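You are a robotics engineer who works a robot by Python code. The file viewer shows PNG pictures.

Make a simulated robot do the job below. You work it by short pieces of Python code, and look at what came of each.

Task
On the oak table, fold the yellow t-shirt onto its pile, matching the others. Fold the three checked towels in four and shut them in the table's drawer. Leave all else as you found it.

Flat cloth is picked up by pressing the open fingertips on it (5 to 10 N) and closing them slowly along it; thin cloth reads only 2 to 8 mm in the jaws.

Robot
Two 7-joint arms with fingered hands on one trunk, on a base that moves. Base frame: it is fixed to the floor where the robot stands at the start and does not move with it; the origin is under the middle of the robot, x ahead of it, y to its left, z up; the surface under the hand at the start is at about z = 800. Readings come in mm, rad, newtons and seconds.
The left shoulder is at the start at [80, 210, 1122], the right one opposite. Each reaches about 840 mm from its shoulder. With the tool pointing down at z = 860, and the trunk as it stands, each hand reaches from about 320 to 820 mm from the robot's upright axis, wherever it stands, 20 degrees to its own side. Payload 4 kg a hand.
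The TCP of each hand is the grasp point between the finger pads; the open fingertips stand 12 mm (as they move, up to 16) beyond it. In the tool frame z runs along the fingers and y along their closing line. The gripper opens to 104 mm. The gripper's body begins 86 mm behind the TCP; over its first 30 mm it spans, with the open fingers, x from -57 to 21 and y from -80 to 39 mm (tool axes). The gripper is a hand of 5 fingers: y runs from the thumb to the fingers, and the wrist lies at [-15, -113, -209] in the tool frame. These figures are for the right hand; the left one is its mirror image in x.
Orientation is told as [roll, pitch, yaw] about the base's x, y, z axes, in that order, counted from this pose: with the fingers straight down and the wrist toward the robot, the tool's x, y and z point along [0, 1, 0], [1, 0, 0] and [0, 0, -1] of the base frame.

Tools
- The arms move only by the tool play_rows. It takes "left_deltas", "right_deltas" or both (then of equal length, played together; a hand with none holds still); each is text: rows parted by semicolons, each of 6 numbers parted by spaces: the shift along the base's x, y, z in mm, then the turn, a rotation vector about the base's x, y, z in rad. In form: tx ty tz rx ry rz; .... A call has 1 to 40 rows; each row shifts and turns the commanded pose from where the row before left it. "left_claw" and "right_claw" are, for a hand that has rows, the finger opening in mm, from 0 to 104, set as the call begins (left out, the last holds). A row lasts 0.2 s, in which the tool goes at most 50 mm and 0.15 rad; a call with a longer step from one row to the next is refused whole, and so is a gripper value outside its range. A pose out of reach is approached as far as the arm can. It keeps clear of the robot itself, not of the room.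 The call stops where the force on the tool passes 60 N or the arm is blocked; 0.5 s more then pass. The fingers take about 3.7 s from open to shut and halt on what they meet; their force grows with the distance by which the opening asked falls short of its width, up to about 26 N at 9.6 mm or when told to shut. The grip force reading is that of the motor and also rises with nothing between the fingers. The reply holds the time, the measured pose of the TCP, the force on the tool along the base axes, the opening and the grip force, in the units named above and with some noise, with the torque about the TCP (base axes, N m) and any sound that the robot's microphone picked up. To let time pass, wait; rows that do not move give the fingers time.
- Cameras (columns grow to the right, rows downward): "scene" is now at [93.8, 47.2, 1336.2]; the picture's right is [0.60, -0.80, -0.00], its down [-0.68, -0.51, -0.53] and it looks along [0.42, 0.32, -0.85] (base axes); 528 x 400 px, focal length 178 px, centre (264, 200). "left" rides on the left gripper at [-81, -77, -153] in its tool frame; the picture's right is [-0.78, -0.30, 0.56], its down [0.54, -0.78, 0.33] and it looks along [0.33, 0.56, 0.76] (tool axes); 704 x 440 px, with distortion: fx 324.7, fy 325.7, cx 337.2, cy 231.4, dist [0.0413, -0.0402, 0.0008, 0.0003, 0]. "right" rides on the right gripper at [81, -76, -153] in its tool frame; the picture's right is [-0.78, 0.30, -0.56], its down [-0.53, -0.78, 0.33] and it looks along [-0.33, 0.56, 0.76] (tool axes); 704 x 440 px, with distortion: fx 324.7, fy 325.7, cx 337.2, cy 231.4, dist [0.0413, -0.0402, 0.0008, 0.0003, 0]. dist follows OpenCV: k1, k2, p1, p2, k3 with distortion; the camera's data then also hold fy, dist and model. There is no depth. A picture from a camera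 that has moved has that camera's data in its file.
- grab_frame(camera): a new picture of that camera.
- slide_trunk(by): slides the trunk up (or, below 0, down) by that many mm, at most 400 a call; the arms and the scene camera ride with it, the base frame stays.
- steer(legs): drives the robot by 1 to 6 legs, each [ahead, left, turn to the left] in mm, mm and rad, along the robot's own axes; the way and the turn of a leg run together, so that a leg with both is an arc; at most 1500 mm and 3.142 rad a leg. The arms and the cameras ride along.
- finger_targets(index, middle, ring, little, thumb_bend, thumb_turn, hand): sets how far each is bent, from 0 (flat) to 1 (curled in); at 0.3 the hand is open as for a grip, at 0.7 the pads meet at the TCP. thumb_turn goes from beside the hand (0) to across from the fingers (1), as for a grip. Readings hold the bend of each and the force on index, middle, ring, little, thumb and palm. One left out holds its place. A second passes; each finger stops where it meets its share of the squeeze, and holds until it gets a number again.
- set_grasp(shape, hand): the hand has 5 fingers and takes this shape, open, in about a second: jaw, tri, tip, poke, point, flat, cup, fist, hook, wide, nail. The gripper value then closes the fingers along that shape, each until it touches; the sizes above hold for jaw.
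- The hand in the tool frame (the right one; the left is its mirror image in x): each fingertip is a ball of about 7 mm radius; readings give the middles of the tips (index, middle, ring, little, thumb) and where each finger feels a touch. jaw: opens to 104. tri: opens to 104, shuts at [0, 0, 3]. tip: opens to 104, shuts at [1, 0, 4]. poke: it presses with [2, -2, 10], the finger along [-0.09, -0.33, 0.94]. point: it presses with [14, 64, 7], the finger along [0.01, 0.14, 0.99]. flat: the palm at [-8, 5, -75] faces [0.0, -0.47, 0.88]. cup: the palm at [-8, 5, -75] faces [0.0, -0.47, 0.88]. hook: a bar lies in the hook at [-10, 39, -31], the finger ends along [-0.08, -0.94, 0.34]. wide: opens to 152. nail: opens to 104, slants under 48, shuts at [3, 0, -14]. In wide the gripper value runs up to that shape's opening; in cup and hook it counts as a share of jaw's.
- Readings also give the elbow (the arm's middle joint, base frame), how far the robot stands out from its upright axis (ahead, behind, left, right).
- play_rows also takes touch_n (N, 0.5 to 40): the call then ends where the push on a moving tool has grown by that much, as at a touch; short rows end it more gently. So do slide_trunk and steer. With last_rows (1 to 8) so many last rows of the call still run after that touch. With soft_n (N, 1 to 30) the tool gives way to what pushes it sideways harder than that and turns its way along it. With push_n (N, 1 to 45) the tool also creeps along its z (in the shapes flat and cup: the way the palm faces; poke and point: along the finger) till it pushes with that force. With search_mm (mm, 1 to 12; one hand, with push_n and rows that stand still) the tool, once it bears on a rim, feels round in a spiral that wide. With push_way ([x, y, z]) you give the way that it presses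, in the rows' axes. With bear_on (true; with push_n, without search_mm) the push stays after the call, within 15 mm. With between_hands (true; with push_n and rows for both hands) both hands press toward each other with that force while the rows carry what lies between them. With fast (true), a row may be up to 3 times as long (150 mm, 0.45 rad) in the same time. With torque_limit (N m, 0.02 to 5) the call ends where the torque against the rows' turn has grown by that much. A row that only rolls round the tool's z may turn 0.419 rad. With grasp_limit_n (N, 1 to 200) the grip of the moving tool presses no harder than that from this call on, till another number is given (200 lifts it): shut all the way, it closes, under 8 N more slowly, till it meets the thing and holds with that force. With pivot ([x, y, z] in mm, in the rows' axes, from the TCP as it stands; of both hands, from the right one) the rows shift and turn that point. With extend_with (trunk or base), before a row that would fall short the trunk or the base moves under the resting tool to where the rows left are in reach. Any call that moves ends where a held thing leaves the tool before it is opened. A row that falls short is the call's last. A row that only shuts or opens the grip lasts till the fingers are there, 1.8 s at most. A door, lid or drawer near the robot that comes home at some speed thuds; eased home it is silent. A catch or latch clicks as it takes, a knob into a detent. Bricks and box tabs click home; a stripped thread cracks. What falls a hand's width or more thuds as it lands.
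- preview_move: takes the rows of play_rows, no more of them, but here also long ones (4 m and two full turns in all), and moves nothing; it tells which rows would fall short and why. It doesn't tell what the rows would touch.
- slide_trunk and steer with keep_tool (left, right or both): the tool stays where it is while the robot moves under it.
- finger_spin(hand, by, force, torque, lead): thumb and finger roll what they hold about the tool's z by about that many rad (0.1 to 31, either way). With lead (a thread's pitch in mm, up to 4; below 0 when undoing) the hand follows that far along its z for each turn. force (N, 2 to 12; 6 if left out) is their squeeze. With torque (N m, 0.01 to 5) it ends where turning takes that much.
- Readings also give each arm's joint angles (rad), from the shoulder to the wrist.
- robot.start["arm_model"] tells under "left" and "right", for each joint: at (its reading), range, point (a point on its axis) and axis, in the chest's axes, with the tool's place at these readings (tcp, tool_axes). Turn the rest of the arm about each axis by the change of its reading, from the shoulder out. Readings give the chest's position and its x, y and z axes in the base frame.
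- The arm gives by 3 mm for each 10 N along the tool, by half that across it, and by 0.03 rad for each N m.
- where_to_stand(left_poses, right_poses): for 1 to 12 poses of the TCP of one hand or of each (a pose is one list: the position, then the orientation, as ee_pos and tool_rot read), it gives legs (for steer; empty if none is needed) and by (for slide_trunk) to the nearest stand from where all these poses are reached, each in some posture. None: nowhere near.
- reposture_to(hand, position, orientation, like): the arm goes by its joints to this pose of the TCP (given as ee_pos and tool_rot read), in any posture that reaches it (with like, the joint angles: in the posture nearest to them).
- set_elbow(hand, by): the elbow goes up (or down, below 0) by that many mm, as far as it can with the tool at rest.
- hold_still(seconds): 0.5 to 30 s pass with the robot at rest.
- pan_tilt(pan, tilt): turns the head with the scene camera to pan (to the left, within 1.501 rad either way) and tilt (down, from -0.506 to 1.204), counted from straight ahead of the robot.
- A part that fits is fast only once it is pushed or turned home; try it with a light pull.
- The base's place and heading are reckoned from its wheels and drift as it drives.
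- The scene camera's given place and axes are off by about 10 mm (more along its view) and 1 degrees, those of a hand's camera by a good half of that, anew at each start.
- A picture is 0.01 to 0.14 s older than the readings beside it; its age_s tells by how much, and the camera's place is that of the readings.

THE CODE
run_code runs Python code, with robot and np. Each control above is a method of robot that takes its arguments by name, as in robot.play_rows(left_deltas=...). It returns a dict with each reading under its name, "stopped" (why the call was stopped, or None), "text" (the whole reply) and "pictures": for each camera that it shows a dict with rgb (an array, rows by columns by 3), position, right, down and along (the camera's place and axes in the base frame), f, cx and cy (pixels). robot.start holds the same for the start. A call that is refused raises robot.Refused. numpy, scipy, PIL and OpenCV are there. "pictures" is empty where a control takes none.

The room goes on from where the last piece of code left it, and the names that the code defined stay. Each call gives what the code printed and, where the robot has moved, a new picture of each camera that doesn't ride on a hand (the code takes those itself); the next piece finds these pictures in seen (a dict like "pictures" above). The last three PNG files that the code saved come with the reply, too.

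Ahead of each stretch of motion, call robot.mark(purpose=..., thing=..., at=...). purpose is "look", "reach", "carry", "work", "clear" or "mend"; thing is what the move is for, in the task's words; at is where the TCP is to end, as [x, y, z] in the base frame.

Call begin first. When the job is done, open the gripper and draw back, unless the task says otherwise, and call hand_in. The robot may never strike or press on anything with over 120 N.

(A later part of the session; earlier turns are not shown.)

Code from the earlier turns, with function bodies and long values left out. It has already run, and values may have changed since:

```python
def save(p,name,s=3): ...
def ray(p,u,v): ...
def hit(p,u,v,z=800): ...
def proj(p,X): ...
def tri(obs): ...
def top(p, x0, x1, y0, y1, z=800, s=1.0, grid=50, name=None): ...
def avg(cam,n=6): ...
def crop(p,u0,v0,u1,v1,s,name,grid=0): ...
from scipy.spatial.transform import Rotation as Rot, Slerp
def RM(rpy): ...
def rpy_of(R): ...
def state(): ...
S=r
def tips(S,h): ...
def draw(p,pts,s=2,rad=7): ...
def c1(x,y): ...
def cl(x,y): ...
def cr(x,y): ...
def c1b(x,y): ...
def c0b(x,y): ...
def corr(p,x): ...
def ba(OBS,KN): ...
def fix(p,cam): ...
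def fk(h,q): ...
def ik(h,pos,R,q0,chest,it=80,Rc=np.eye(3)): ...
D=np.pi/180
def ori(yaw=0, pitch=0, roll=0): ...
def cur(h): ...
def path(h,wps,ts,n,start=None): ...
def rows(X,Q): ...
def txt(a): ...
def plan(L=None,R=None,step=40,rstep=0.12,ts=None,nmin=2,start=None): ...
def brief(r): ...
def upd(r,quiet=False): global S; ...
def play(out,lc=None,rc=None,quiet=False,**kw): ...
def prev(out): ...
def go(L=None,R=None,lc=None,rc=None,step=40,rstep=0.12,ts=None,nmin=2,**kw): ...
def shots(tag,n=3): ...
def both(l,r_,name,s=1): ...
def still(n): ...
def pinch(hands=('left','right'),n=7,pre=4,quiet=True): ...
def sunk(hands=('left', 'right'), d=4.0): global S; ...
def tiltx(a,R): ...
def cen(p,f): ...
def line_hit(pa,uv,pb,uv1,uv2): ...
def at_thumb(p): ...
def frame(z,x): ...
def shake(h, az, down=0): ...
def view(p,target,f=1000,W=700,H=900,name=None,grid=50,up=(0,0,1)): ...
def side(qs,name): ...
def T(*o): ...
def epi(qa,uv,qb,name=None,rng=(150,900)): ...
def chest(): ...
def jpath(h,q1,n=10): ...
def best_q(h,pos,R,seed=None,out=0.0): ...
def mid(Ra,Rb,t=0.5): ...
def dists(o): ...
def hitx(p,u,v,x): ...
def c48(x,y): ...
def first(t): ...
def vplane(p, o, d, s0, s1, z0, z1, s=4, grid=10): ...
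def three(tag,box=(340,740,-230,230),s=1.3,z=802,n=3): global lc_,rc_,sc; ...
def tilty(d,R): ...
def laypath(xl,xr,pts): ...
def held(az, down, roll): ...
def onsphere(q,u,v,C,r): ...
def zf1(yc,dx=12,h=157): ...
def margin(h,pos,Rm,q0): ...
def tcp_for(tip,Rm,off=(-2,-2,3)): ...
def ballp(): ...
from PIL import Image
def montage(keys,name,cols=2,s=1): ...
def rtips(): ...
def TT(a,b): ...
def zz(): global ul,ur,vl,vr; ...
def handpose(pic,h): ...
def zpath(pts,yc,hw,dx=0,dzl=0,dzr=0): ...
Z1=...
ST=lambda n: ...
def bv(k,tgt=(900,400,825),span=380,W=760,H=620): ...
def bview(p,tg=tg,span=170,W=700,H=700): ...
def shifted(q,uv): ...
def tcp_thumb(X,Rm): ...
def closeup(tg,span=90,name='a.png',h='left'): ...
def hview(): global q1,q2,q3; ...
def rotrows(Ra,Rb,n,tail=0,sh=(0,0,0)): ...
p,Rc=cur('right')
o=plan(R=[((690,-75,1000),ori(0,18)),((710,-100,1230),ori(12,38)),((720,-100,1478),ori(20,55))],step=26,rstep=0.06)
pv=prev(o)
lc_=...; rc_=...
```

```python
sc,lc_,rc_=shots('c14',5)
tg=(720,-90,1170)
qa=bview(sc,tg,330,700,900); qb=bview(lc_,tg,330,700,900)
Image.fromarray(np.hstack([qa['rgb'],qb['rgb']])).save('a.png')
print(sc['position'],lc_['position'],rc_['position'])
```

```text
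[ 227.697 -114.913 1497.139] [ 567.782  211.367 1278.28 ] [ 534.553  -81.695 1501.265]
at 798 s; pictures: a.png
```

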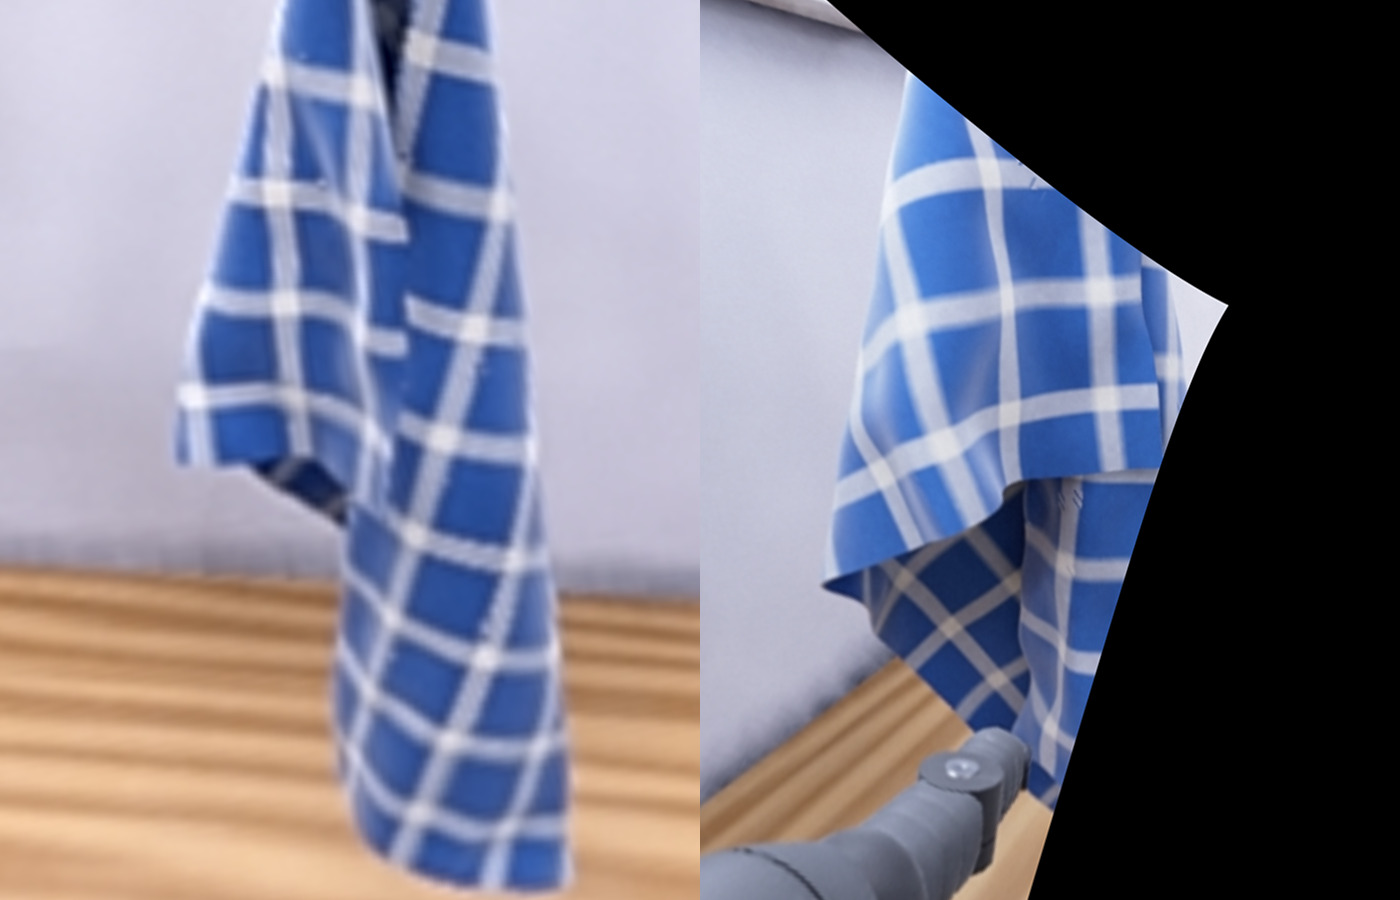

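```python
print('edge@2nd'); T((qa,405,345),(qb,440,290))
print('edge@3rd'); T((qa,398,452),(qb,458,395))
print('corner'); T((qa,392,512),(qb,465,468))
print('v1@3'); T((qa,375,440),(qb,408,402))
print('v1@2'); T((qa,365,337),(qb,398,292))
print('v2@3 a'); T((qa,290,398),(qb,310,412))
print('v2@3 b'); T((qa,372,438),(qb,310,412))
print('v3@3 a'); T((qa,290,398),(qb,245,440))
print('v3@3 b'); T((qa,190,395),(qb,245,440))
print('v4@3'); T((qa,190,395),(qb,180,470))
print('far fold'); T((qa,178,462),(qb,122,582))
q3=bview(rc_,(720,-95,1330),300,700,900)
q4=bview(sc,(700,-90,1180),170,700,900)
side([q3,q4],'sv.png')
```

```text
edge@2nd
[ 687.4 -114.6 1244.1] [0.7, 0.7]
edge@3rd
[ 676.3 -112.8 1197.4] [1.1, 1.1]
corner
[ 671.9 -110.5 1165.5] [3.6, 3.6]
v1@3
[ 695.8 -102.4 1192.6] [0.7, 0.7]
v1@2
[ 699.6  -97.3 1242.7] [1.0, 1.0]
v2@3 a
[ 725.2  -61.8 1194.6] [0.0, 0.0]
v2@3 b
[ 741.1  -99.3 1175.1] [9.8, 9.8]
v3@3 a
[ 756.7  -58.5 1177.2] [1.4, 1.4]
v3@3 b
[ 726.6  -14.8 1194.3] [0.3, 0.3]
v4@3
[ 754.    -9.3 1178.8] [1.2, 1.2]
far fold
[ 775.9    4.  1127.4] [4.4, 4.4]
at 798 s; pictures: sv.png
```

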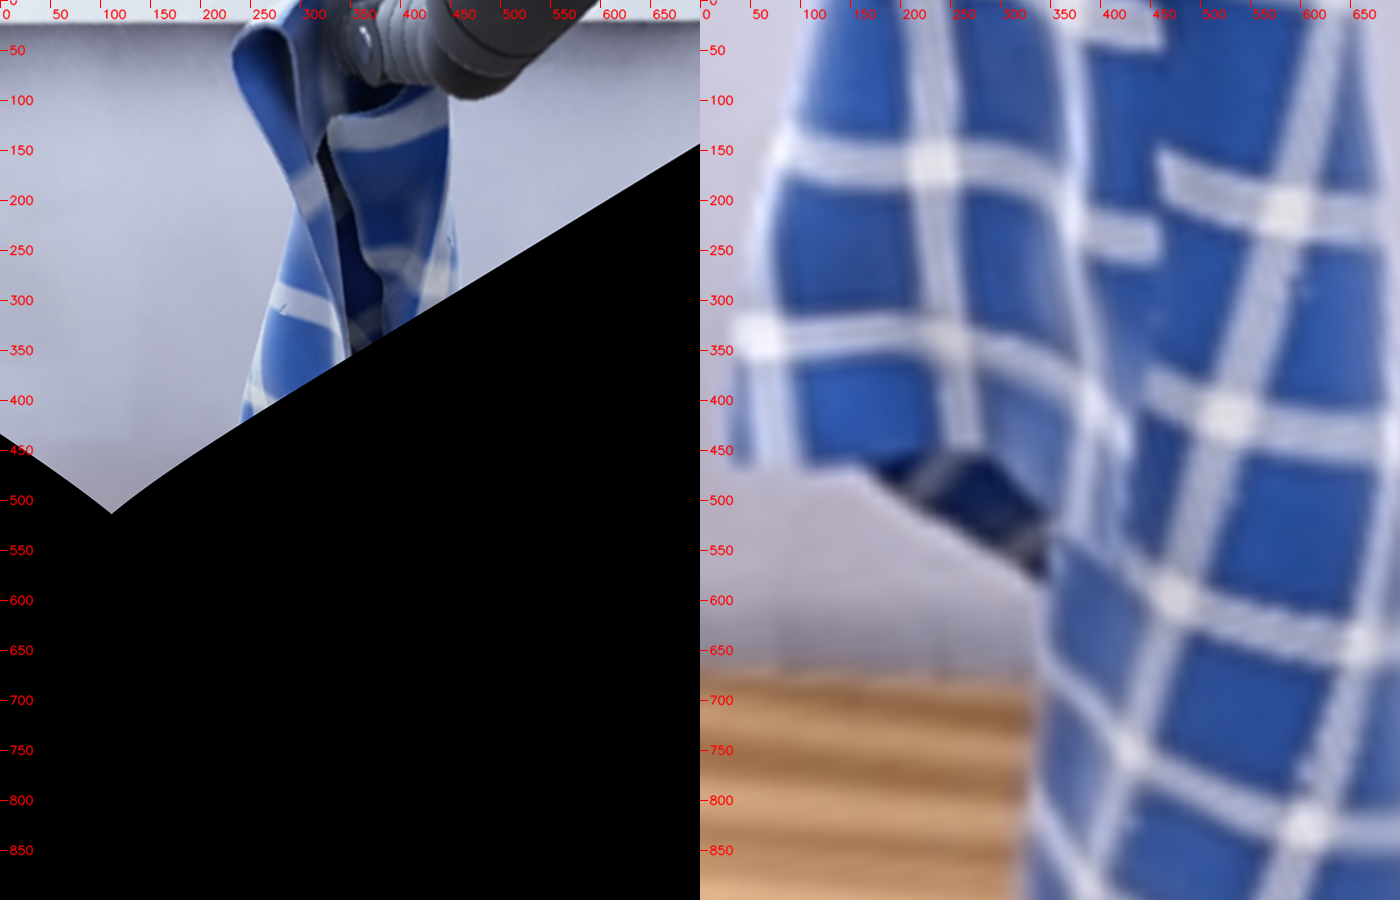

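```python
for a in [(415,538),(392,618),(370,690),(442,440),(485,657),(448,742)]:
    for b in [(368,570),(370,660),(352,730),(470,368)]:
        X,e=tri([(qa,*a),(qb,*b)])
        if e[0]<4: print(a,b,X.round(0),e)
pR,RR=cur('right')
def twist(a,R): return Rot.from_euler('z',a*D).as_matrix()@R
for y in (-100,-40,20):
  for a in (-30,-45,-60,-75):
    o=plan(R=[((720,y,1478),twist(a,RR))],step=20,rstep=0.1)
    pv=robot.preview_move(right_deltas=txt(o['right'])); print(y,a,pv['text'].split('\n')[0][:150])
for y in (-90,-30,30):
  for az in (-10,-25,-40,-55):
    o=plan(L=[((690,y,1180),shake('left',az,10))],step=30,rstep=0.1)
    pv=robot.preview_move(left_deltas=txt(o['left'])); print('L',y,az,pv['text'].split('\n')[0][:150])
```

```text
(370, 690) (352, 730) [ 725. -100. 1007.] [2.5, 2.5]
(442, 440) (470, 368) [ 676. -131. 1206.] [0.2, 0.2]
-100 -30 every row is in reach
-100 -45 every row is in reach
-100 -60 every row is in reach
-100 -75 right hand would fall short: row 13, 14 (row 13: the arm would meet the robot's body; short by 0.0 mm and 0.087 rad; the last pose is in reach with th
-40 -30 every row is in reach
-40 -45 every row is in reach
-40 -60 right hand would fall short: row 11 (row 11: the arm would meet the robot's body; short by 4.0 mm and 0.07 rad; the last pose is in reach with the tru
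-40 -75 right hand would fall short: row 11, 12, 13, 14 (row 11: the arm would meet the robot's body; short by 4.0 mm and 0.07 rad; no clear posture reaches t
20 -30 every row is in reach
20 -45 right hand would fall short: row 8, 9 (row 8: the arm would meet the robot's body; short by 6.0 mm and 0.035 rad; the last pose is in reach with the t
20 -60 right hand would fall short: row 9, 10, 11, 12 (row 9: the arm would meet the robot's body; short by 7.0 mm and 0.07 rad; no clear posture reaches the
20 -75 right hand would fall short: row 10, 11, 12, 13, 14 (row 10: the arm would meet the robot's body; short by 9.0 mm and 0.105 rad; no clear posture reac
L -90 -10 every row is in reach
L -90 -25 every row is in reach
L -90 -40 every row is in reach
L -90 -55 every row is in reach
L -30 -10 every row is in reach
L -30 -25 every row is in reach
L -30 -40 every row is in reach
L -30 -55 every row is in reach
L 30 -10 every row is in reach
L 30 -25 every row is in reach
L 30 -40 every row is in reach
L 30 -55 every row is in reach
at 802 s; pictures: scene
```

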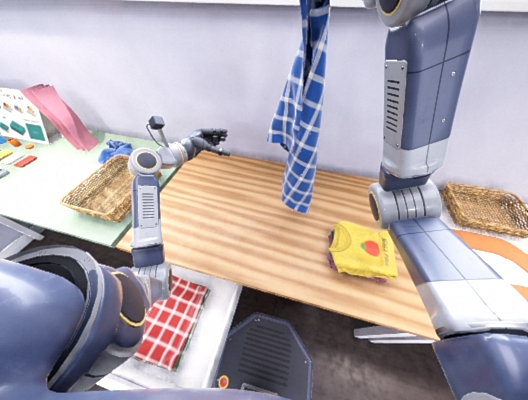

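```python
for (xr,yr,a) in ((750,-90,-45),(750,-90,-55),(770,-80,-45)):
    R2=twist(a,RR)
    off=Rot.from_euler('z',a*D).apply([-48,-11,0]); c=np.array([xr,yr,1165])+off
    az=22+a
    pre=c+[0,0,35]-100*np.array([np.cos(az*D),np.sin(az*D),0])
    o=plan(L=[((650,60,1180),shake('left',-45,12)),(pre,shake('left',az,10))],R=[(((720+xr)/2,-95,1478),twist(a*0.55,RR)),((xr,yr,1478),R2)],step=14,rstep=0.05)
    print(xr,yr,a,c.round(0),pre.round(0)); pv=prev(o)
```

```text
750 -90 -45 [ 708.  -64. 1165.] [ 616.  -25. 1200.]
preview 18 rows: every row is in reach
left fingertips at the last pose, as now bent (base frame): [[642.0, 27.0, 1205.0], [640.0, 29.0, 1188.0], [634.0, 32.0, 1172.0], [614.0, 38.0, 1161.0], [593.0, -80.0, 1200.0]]
right fingertips at the last pose, as now bent (base frame): [[761.0, -90.0, 1483.0], [750.0, -102.0, 1480.0], [739.0, -116.0, 1478.0], [724.0, -126.0, 1487.0], [749.0, -89.0, 1475.0]]
750 -90 -55 [ 713.  -57. 1165.] [ 630.   -3. 1200.]
preview 21 rows: every row is in reach
left fingertips at the last pose, as now bent (base frame): [[664.0, 44.0, 1205.0], [663.0, 46.0, 1189.0], [657.0, 50.0, 1173.0], [638.0, 59.0, 1161.0], [597.0, -54.0, 1200.0]]
right fingertips at the last pose, as now bent (base frame): [[761.0, -92.0, 1483.0], [748.0, -102.0, 1480.0], [735.0, -114.0, 1478.0], [718.0, -121.0, 1487.0], [750.0, -89.0, 1475.0]]
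770 -80 -45 [ 728.  -54. 1165.] [ 636.  -15. 1200.]
preview 18 rows: every row is in reach
left fingertips at the last pose, as now bent (base frame): [[662.0, 37.0, 1205.0], [661.0, 38.0, 1188.0], [654.0, 41.0, 1172.0], [634.0, 48.0, 1161.0], [613.0, -71.0, 1200.0]]
right fingertips at the last pose, as now bent (base frame): [[781.0, -80.0, 1483.0], [770.0, -92.0, 1480.0], [759.0, -106.0, 1478.0], [744.0, -115.0, 1487.0], [769.0, -79.0, 1475.0]]
at 804 s; pictures: scene
```

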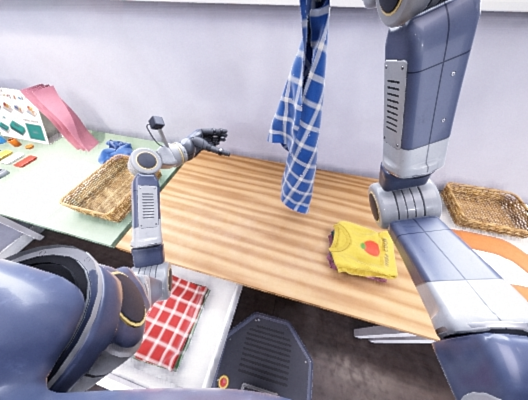

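```python
xr,yr,a=750,-90,-50
R2=twist(a,RR)
off=Rot.from_euler('z',a*D).apply([-48,-11,0]); c=np.array([xr,yr,1165])+off
az=22+a
pre=c+[0,0,35]-100*np.array([np.cos(az*D),np.sin(az*D),0])
robot.mark(purpose='reach',thing='blue checked towel',at=[float(v) for v in pre.round(0)])
o=plan(L=[((650,60,1180),shake('left',-45,12)),(pre,shake('left',az,10))],R=[(((720+xr)/2,-95,1478),twist(a*0.55,RR)),((xr,yr,1478),R2)],step=14,rstep=0.05)
pv=prev(o)
if 'every row is in reach' in pv['text']:
    r=play(o,lc=44)
    r=upd(robot.hold_still(seconds=1.5),True)
    sc,lc_,rc_=shots('c15',4)
    tg=(720,-65,1190)
    qa=bview(sc,tg,260,700,900); qb=bview(lc_,tg,200,700,900)
    side([qa,qb],'sv.png'); both(lc_,rc_,'both.png')
```

```text
preview 19 rows: every row is in reach
left fingertips at the last pose, as now bent (base frame): [[653.0, 36.0, 1205.0], [651.0, 38.0, 1188.0], [645.0, 41.0, 1172.0], [625.0, 49.0, 1161.0], [595.0, -67.0, 1200.0]]
right fingertips at the last pose, as now bent (base frame): [[761.0, -90.0, 1483.0], [749.0, -102.0, 1480.0], [737.0, -115.0, 1478.0], [721.0, -123.0, 1487.0], [750.0, -89.0, 1475.0]]
t=808.8 stopped=None
 l: p=[622.6, -13.3, 1200.6] rot=[-1.393, 0.007, 1.084] F=[-1.5, 0.9, -1.0] w=43.1 g=0.0 ff=[0.0, 0.0, 0.1, 0.0, 0.1, 0.1] elb=[243.0, 97.0, 984.0]
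 r: p=[750.6, -89.7, 1477.7] rot=[-0.011, -0.963, -0.511] F=[-1.3, 1.3, -2.5] w=0.0 g=26.0 ff=[0.1, 0.0, 0.1, 0.1, 0.0, 0.0] elb=[450.0, -205.0, 1317.0]
 base=[108.5, -139.5, -0.005] chest=[111.5, -136.4, 1278.2]
at 810 s; pictures: scene, sv.png, both.png
```

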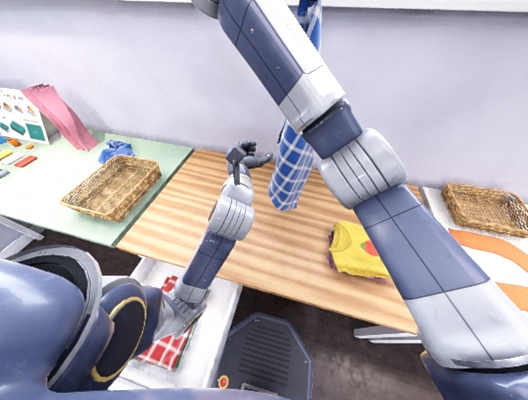

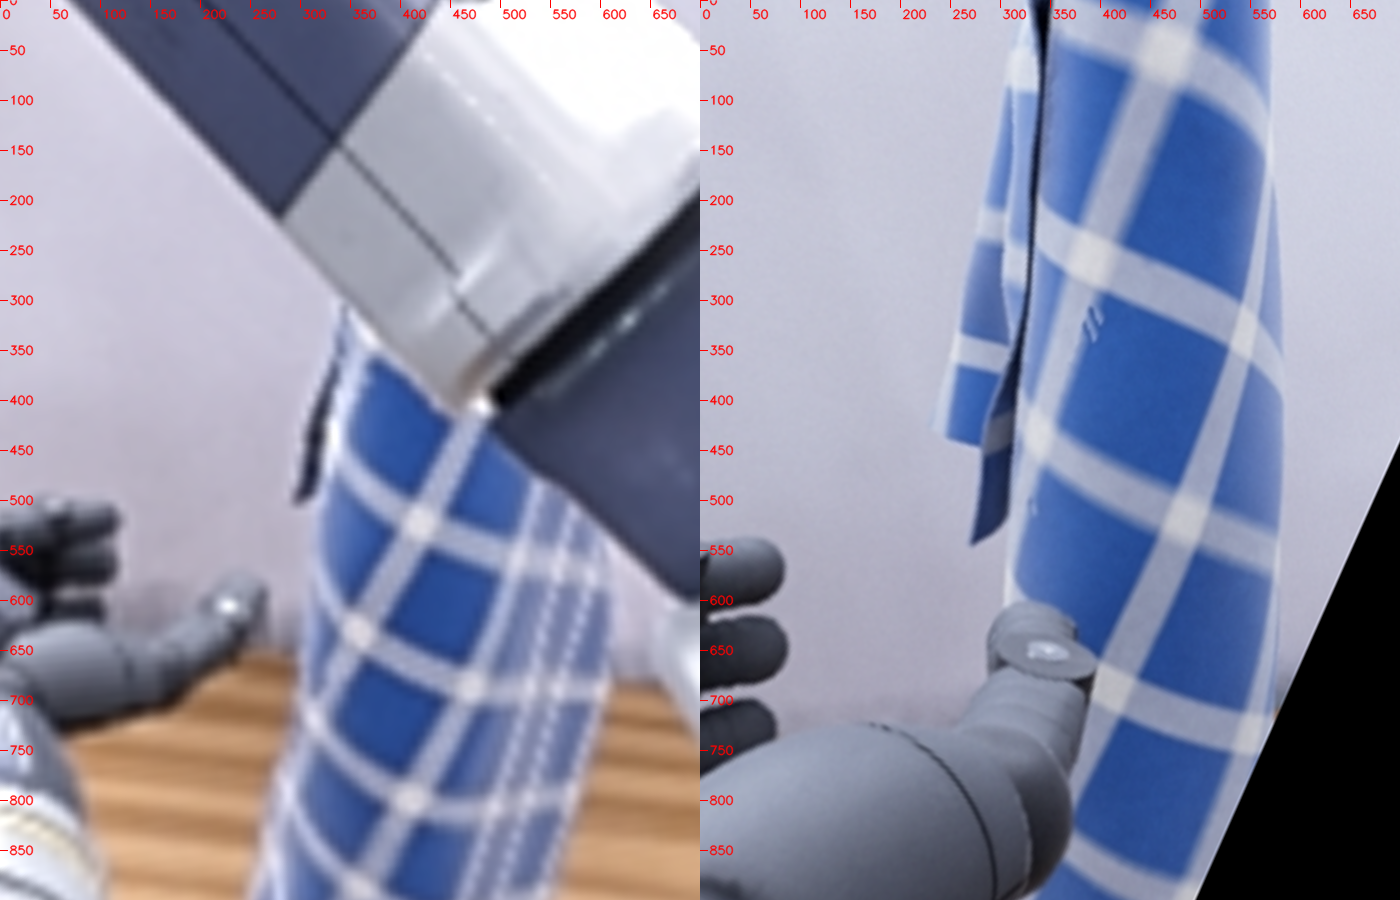

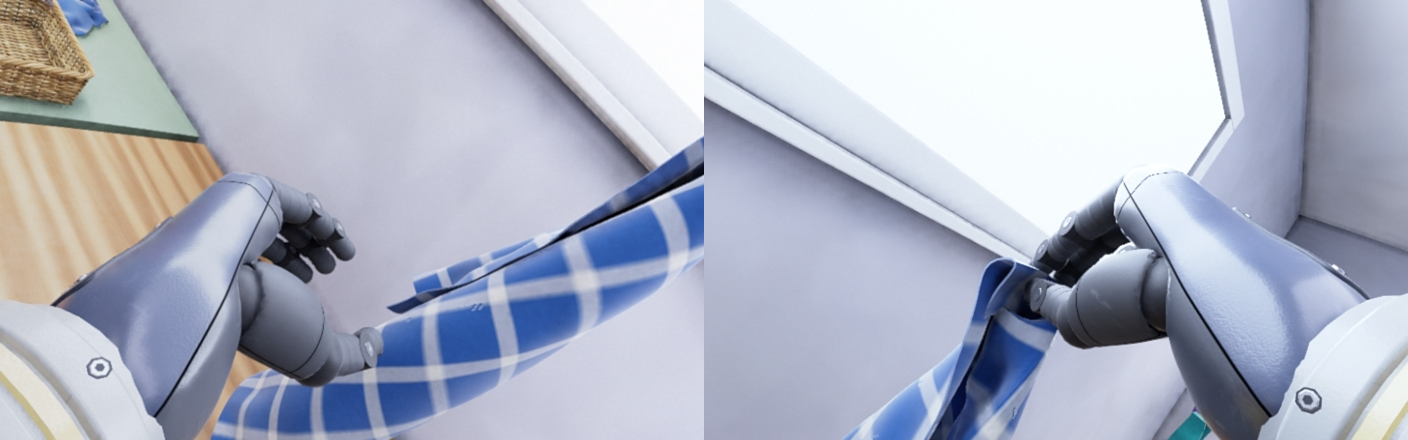

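```python
print('corner'); T((qa,296,503),(qb,272,546))
print('long a'); T((qa,420,523),(qb,485,520))
print('long b'); T((qa,357,632),(qb,410,690))
print('long c'); T((qa,335,470),(qb,338,440))
print('long d'); T((qa,472,688),(qb,545,735))
print('thumb check'); print(tips(S,'left').round(0)); print(proj(qa,tips(S,'left')).round(0),proj(qb,tips(S,'left')).round(0))
qc=bview(lc_,(715,-55,1185),90,900,900); Image.fromarray(qc['shown']).save('a.png')
print(lc_['position'])
```

```text
corner
[ 732.6  -42.8 1155.3] [1.0, 1.0]
long a
[ 684.1  -93.5 1183.3] [0.3, 0.3]
long b
[ 675.5  -72.1 1139.1] [0.7, 0.7]
long c
[ 698.9  -59.9 1198.7] [4.2, 4.2]
long d
[ 680.6 -114.8 1112.3] [0.4, 0.4]
thumb check
[[ 641.   10. 1205.]
 [ 638.   11. 1188.]
 [ 632.   16. 1173.]
 [ 620.   24. 1160.]
 [ 611.  -41. 1201.]]
[[ 96. 526.]
 [ 96. 572.]
 [ 83. 617.]
 [ 53. 671.]
 [236. 601.]] [[ 56. 574.]
 [ 60. 652.]
 [ 44. 733.]
 [  5. 837.]
 [342. 647.]]
[ 460.195  -10.902 1307.949]
at 810 s; pictures: a.png
```

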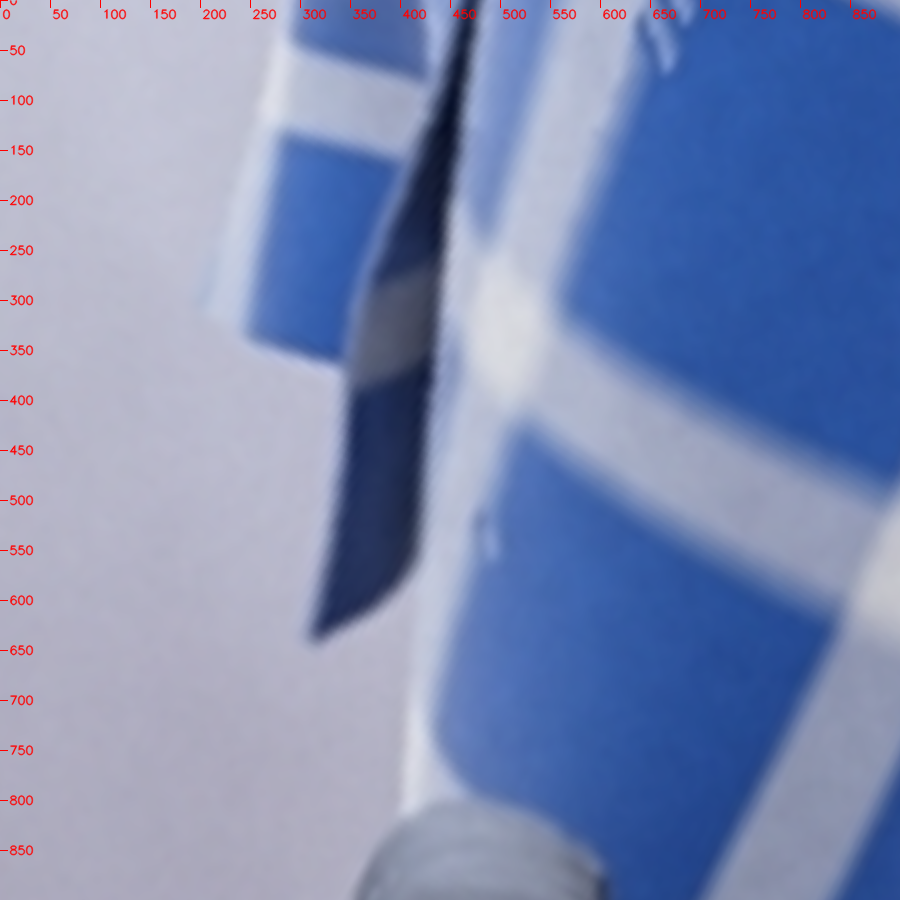

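```python
robot.mark(purpose='reach',thing='blue checked towel',at=[738,-38,1181])
qprev=qc
Rl=shake('left',-35,10)
o=plan(L=[((670,-16,1186),shake('left',-32,10)),((703,-29,1181),Rl)],step=10,rstep=0.05)
pv=prev(o)
if 'every row is in reach' in pv['text']:
    r=play(o,lc=38)
    r=upd(robot.hold_still(seconds=0.8),True)
    sc,lc_,rc_=shots('c16',4)
    tg=(720,-45,1180)
    qa=bview(sc,tg,200,700,900); qb=bview(lc_,tg,110,700,900)
    side([qa,qb],'sv.png')
    print(tips(S,'left').round(0))
```

```text
preview 10 rows: every row is in reach
left fingertips at the last pose, as now bent (base frame): [[723.0, -9.0, 1186.0], [721.0, -7.0, 1169.0], [716.0, -2.0, 1154.0], [705.0, 8.0, 1141.0], [688.0, -56.0, 1180.0]]
t=812.7 stopped=None
 l: p=[702.8, -29.2, 1180.7] rot=[-1.396, -0.007, 0.96] F=[-1.5, -0.4, -1.3] w=37.5 g=0.0 ff=[0.0, 0.1, 0.0, 0.0, 0.0, 0.1] elb=[280.0, 114.0, 995.0]
 r: p=[750.6, -89.9, 1477.8] rot=[-0.011, -0.963, -0.511] F=[-1.5, 1.3, -2.0] w=0.0 g=25.8 ff=[0.1, 0.1, 0.1, 0.0, 0.0, 0.0] elb=[450.0, -206.0, 1317.0]
 base=[108.5, -139.5, -0.005] chest=[111.8, -136.4, 1278.9]
[[ 722.  -12. 1187.]
 [ 720.   -8. 1169.]
 [ 715.   -5. 1154.]
 [ 704.    6. 1140.]
 [ 690.  -53. 1181.]]
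at 814 s; pictures: scene, sv.png
```

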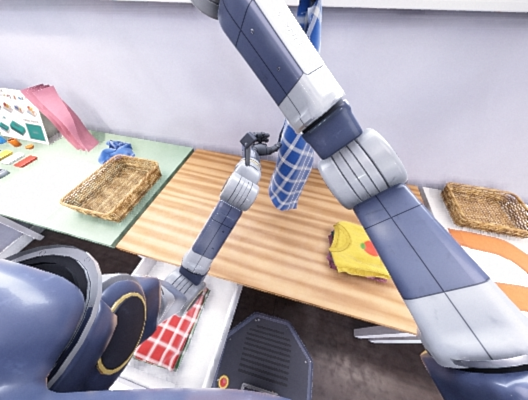

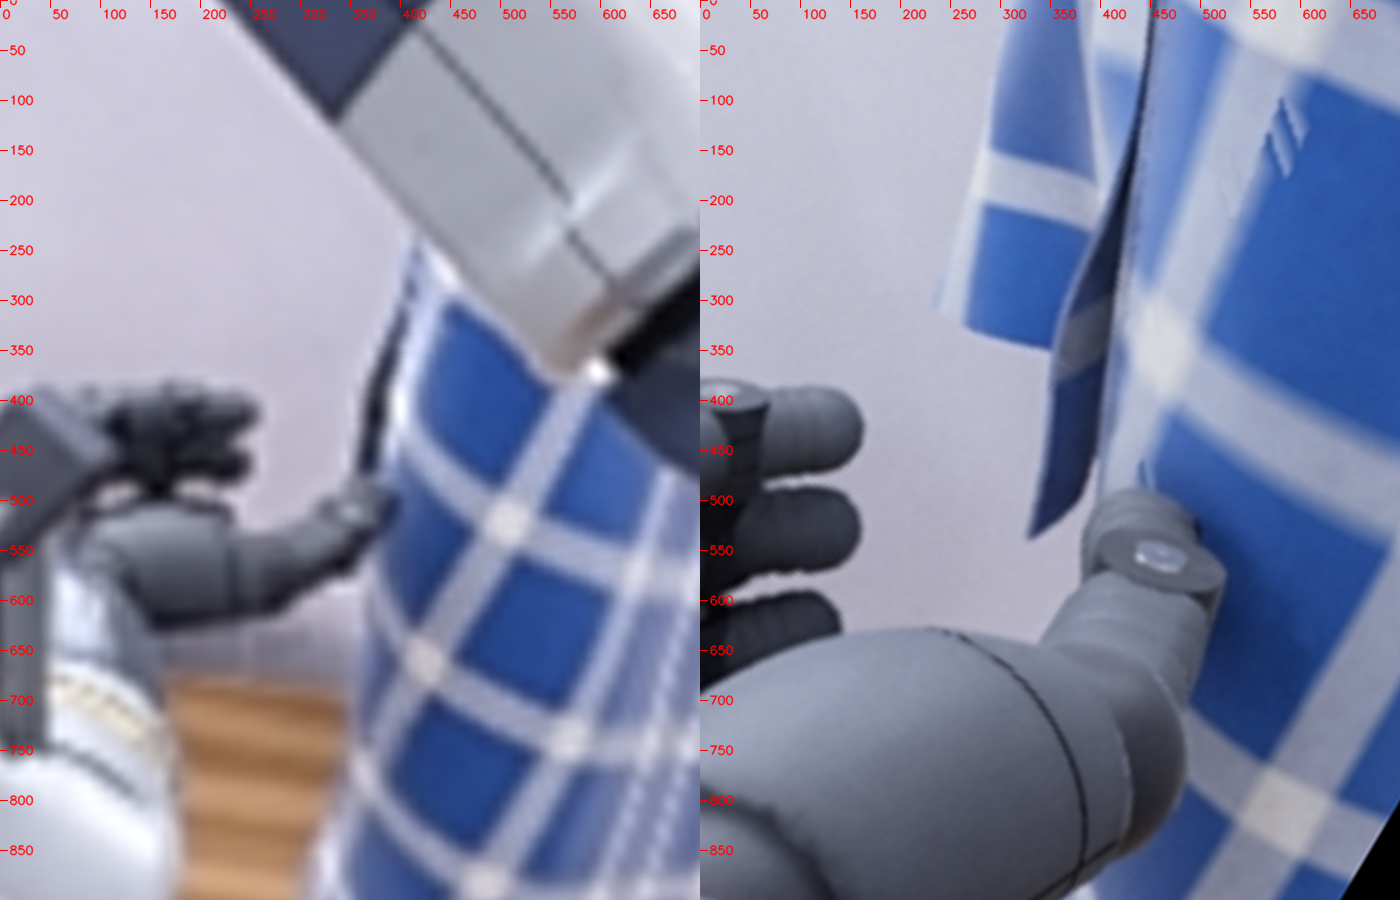

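```python
print('corner'); C=T((qprev,312,642),(qb,329,541))
print('stripe at edge, lower'); T((qprev,350,392),(qb,355,375))
print('long c'); T((qprev,510,345),(qb,463,350))
for z in (1155,1160,1165,1170): print(z,hit(qb,329,541,z).round(1), hit(qb,392,472,z).round(1))
print(lc_['position'])
```

```text
corner
[ 728.7  -42.7 1156.9] [0.5, 0.5]
stripe at edge, lower
[ 738.9  -49.  1182.3] [1.2, 1.2]
long c
[ 721.7  -62.8 1193.9] [1.0, 1.0]
1155 [ 732.   -43.7 1155. ] [ 752.4  -59.7 1155. ]
1160 [ 724.7  -42.4 1160. ] [ 744.3  -57.7 1160. ]
1165 [ 717.4  -41.  1165. ] [ 736.3  -55.8 1165. ]
1170 [ 710.2  -39.7 1170. ] [ 728.3  -53.8 1170. ]
[ 540.505   -8.566 1286.736]
at 814 s; pictures: none, as the robot has not moved
```

```python
o=plan(L=[((725,-37,1178),Rl),((750,-43,1176),Rl)],step=7,rstep=0.05)
pv=prev(o)
if 'every row is in reach' in pv['text']:
    r=play(o)
    r=upd(robot.hold_still(seconds=0.6),True)
    qprev=qb
    sc,lc_,rc_=shots('c17',4)
    tg=(745,-50,1178)
    qa=bview(sc,tg,200,700,900); qb=bview(lc_,tg,110,700,900)
    side([qa,qb],'sv.png')
    print(tips(S,'left').round(0))
```

```text
preview 8 rows: every row is in reach
left fingertips at the last pose, as now bent (base frame): [[769.0, -25.0, 1181.0], [766.0, -23.0, 1164.0], [761.0, -19.0, 1149.0], [751.0, -9.0, 1136.0], [737.0, -67.0, 1175.0]]
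t=815.7 stopped=None
 l: p=[749.7, -43.0, 1175.6] rot=[-1.396, -0.007, 0.962] F=[-1.2, -0.5, -0.8] w=37.5 g=0.1 ff=[0.0, 0.0, 0.0, 0.0, 0.0, 0.1] elb=[316.0, 114.0, 1010.0]
 r: p=[750.5, -89.9, 1477.8] rot=[-0.011, -0.963, -0.511] F=[-1.4, 1.4, -2.0] w=0.0 g=26.2 ff=[0.0, 0.0, 0.1, 0.1, 0.0, 0.0] elb=[450.0, -206.0, 1317.0]
 base=[108.5, -139.5, -0.005] chest=[111.9, -136.4, 1278.9]
[[ 769.  -26. 1182.]
 [ 767.  -22. 1164.]
 [ 762.  -18. 1149.]
 [ 751.   -8. 1135.]
 [ 737.  -67. 1176.]]
at 817 s; pictures: scene, sv.png
```

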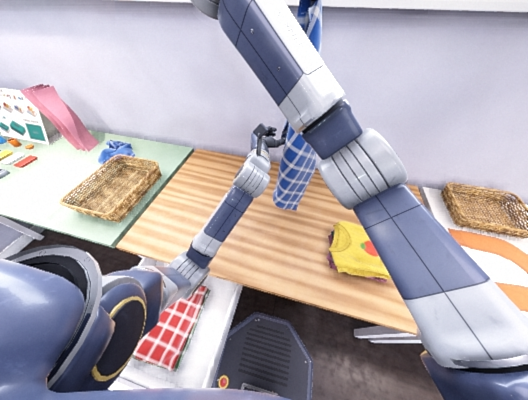

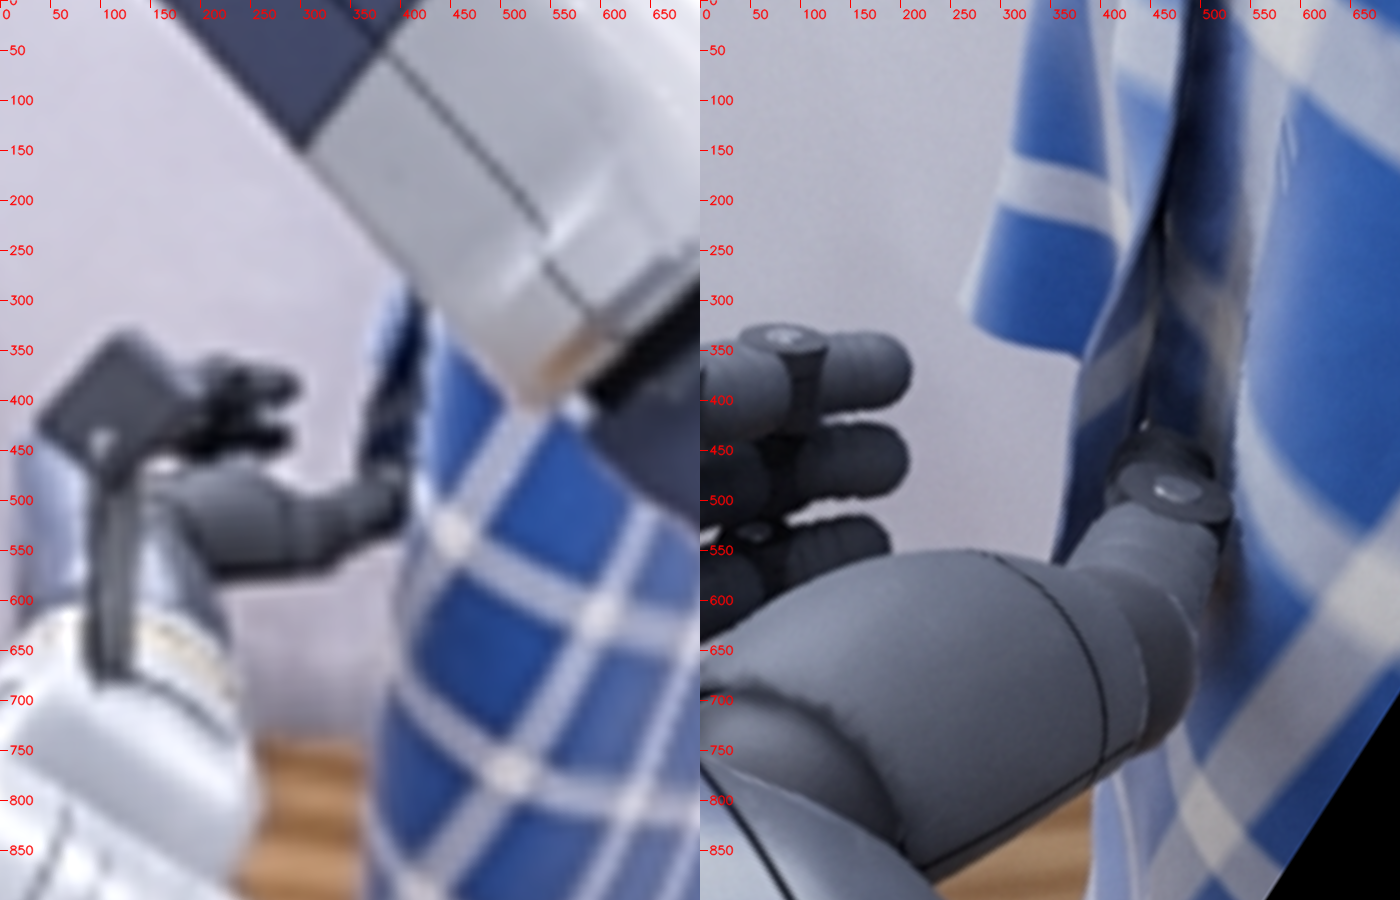

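```python
E=hit(qb,378,425,1182.3); print('edge',E.round(1))
p,Rc=cur('left'); print('edge in tool',((E-p)@Rc).round(1))
E2=hit(qb,448,355,1182.3); print(E2.round(1),((E2-p)@Rc).round(1))
```

```text
edge [ 744.8  -54.4 1182.3]
edge in tool [ -7.  -12.    1.2]
[ 765.1  -70.5 1182.3] [-11.5 -13.7  26.7]
at 817 s; pictures: none, as the robot has not moved
```

```python
p,Rc=cur('left')
o=plan(L=[((763,-52,1176),Rl)],step=4,rstep=0.05)
r=play(o)
r=upd(robot.hold_still(seconds=0.6),True)
qprev=qb
sc,lc_,rc_=shots('c18',4)
tg=(758,-59,1178)
qa=bview(sc,tg,200,700,900); qb=bview(lc_,tg,110,700,900)
side([qa,qb],'sv.png')
print(tips(S,'left').round(0))
```

```text
t=819.3 stopped=None
 l: p=[763.1, -52.4, 1176.1] rot=[-1.396, 0.007, 0.953] F=[-1.7, 1.1, -0.9] w=37.5 g=0.1 ff=[0.1, 0.0, 0.1, 0.1, 0.0, 0.0] elb=[329.0, 112.0, 1016.0]
 r: p=[750.6, -90.0, 1477.8] rot=[-0.011, -0.963, -0.511] F=[-1.4, 1.2, -2.0] w=0.0 g=25.9 ff=[0.1, 0.0, 0.0, 0.0, 0.0, 0.1] elb=[450.0, -206.0, 1317.0]
 base=[108.5, -139.5, -0.005] chest=[112.1, -136.5, 1278.9]
[[ 782.  -35. 1182.]
 [ 780.  -32. 1164.]
 [ 775.  -28. 1149.]
 [ 764.  -18. 1135.]
 [ 750.  -76. 1176.]]
at 821 s; pictures: scene, sv.png
```

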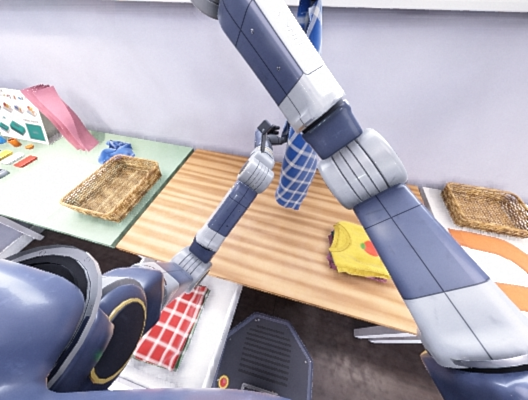

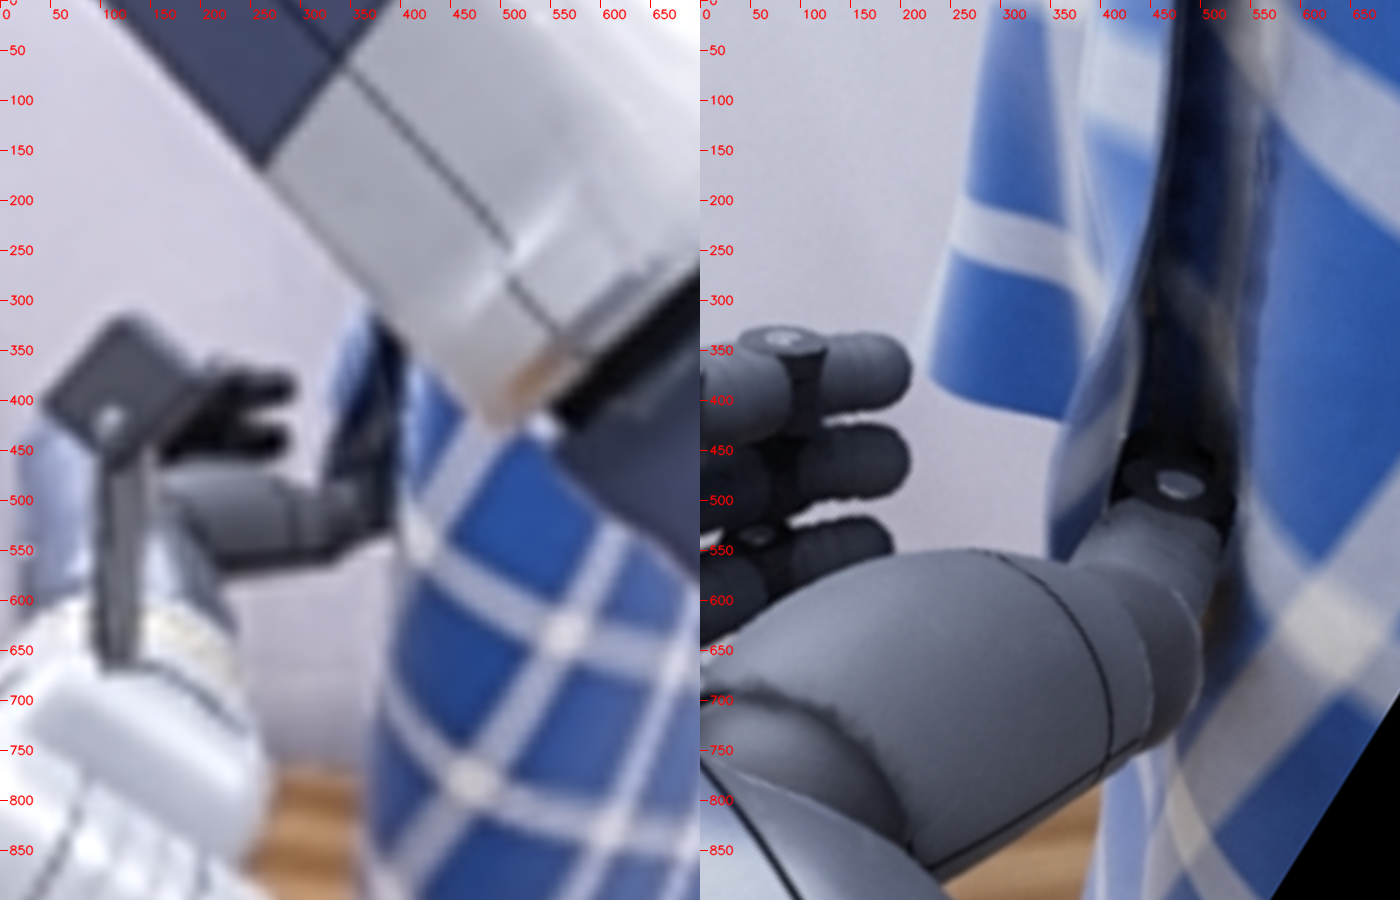

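```python
E=hit(qb,350,505,1182.3); p,Rc=cur('left'); et=(E-p)@Rc; print('edge in tool',et.round(1))
if et[2]<-7:
    d=-Rc[:,1]*11+Rc[:,2]*max(0,min(4,et[2]+14))
    rw=np.array([np.r_[d/6,0,0,0]]*6+[np.zeros(6)]*5)
    r=upd(robot.play_rows(left_deltas=txt(rw),left_claw=0))
    for i in range(3):
        if S['left_grasp_force']>20: break
        r=upd(robot.hold_still(seconds=0.5),True); print(S['left_grip_width'],S['left_grasp_force'])
    sc,lc_,rc_=shots('c19',3)
    tg=cur('left')[0]
    qa=bview(sc,tg,200,700,900); qb=bview(lc_,tg,110,700,900)
    side([qa,qb],'sv.png'); print(S['left_fingertips'])
```

```text
edge in tool [ -2.8 -17.  -19.6]
t=823.7 stopped=None
 l: p=[756.2, -61.1, 1176.3] rot=[-1.396, 0.009, 0.953] F=[-1.7, 1.0, -0.7] w=0.0 g=25.7 ff=[0.1, 0.0, 0.0, 0.1, 0.1, 0.0] elb=[329.0, 111.0, 1016.0]
 r: p=[750.6, -90.0, 1477.7] rot=[-0.011, -0.963, -0.511] F=[-1.4, 1.2, -2.2] w=0.0 g=26.3 ff=[0.0, 0.0, 0.0, 0.1, 0.1, 0.0] elb=[450.0, -206.0, 1317.0]
 base=[108.5, -139.5, -0.005] chest=[112.0, -136.5, 1279.0]
[[-7.3, 4.0, 5.0], [7.1, 2.1, 3.5], [27.0, 0.0, 1.6], [42.9, 1.0, -12.2], [0.6, -6.0, 2.8]]
at 824 s; pictures: scene, sv.png
```

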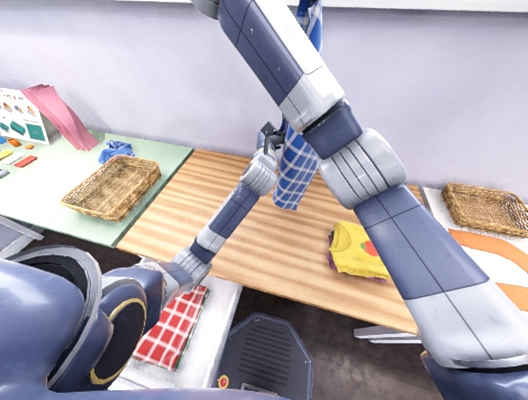

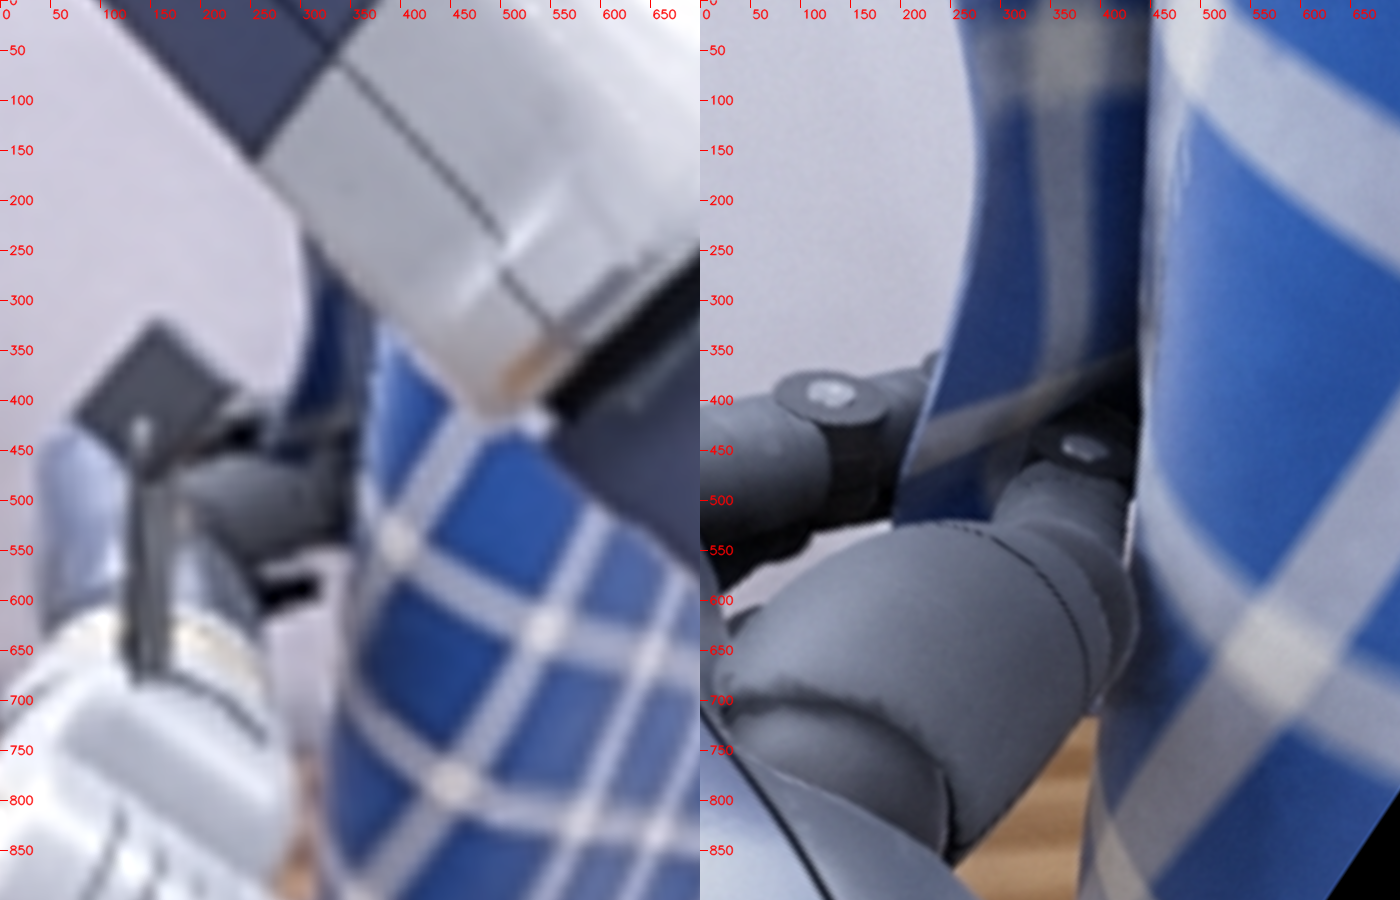

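```python
print(Z1)
RL0=cur('left')[1]; RR0=cur('right')[1]
def slerp(Ra,Rb,t): return Rot.from_rotvec(Rot.from_matrix(Rb@Ra.T).as_rotvec()*t).as_matrix()@Ra
RLe,RRe=ori(-25,48),ori(22,48)
x0=Z1[0][0]+25
print(x0)
```

```text
[(778, 1356, -25, 22, 48, 48), (742, 1332, -29, 30, 50, 48), (650, 1291, -34, 42, 52, 47), (574, 1237, -38, 52, 53, 45), (497, 1151, -40, 60, 53, 42), (433, 1043, -40, 66, 52, 38)]
803
at 824 s; pictures: none, as the robot has not moved
```

```python
yc=-35; hw=147
robot.mark(purpose='work',thing='blue checked towel',at=[803,yc+hw,1390])
L=[((738,10,1200),mid(RL0,RLe,0.15)),((750,75,1280),mid(RL0,RLe,0.55)),((803,yc+hw,1390),RLe)]
R=[((752,-118,1462),mid(RR0,RRe,0.3)),((768,-155,1428),mid(RR0,RRe,0.65)),((803,yc-hw,1390),RRe)]
o=plan(L=L,R=R,step=14,rstep=0.075)
print(dists(o).round(0)); pv=prev(o)
if 'every row is in reach' in pv['text'] and dists(o).max()<304:
    r=play(o)
    r=upd(robot.hold_still(seconds=1.5),True)
    sc,lc_,rc_=shots('c20',3)
    both(lc_,rc_,'both.png')
    qa=bview(sc,(800,-35,1120),520,800,1000); Image.fromarray(qa['shown']).save('a.png')
    print(S['left_grasp_force'],S['right_grasp_force'])
```

```text
[302. 301. 299. 297. 295. 294. 292. 290. 287. 284. 281. 278. 276. 275. 274. 274. 275. 276. 278. 280. 284. 287. 289. 292. 293. 294.]
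preview 26 rows: every row is in reach
left fingertips at the last pose, as now bent (base frame): [[805.0, 103.0, 1390.0], [811.0, 116.0, 1388.0], [815.0, 136.0, 1389.0], [814.0, 154.0, 1399.0], [802.0, 113.0, 1382.0]]
right fingertips at the last pose, as now bent (base frame): [[810.0, -173.0, 1394.0], [812.0, -190.0, 1392.0], [815.0, -207.0, 1390.0], [812.0, -225.0, 1400.0], [801.0, -180.0, 1388.0]]
t=830.3 stopped=None
 l: p=[803.4, 112.1, 1389.9] rot=[-0.009, -0.84, -0.435] F=[-1.8, -2.4, -0.4] w=0.0 g=25.6 ff=[0.0, 0.0, 0.0, 0.0, 0.1, 0.1] elb=[374.0, 309.0, 1263.0]
 r: p=[802.9, -182.0, 1390.0] rot=[0.014, -0.838, 0.373] F=[-1.7, 2.6, -0.6] w=0.0 g=25.9 ff=[0.1, 0.0, 0.0, 0.0, 0.1, 0.0] elb=[472.0, -373.0, 1185.0]
 base=[108.5, -139.5, -0.005] chest=[112.5, -136.3, 1278.4]
25.9 26.0
at 832 s; pictures: scene, both.png, a.png
```

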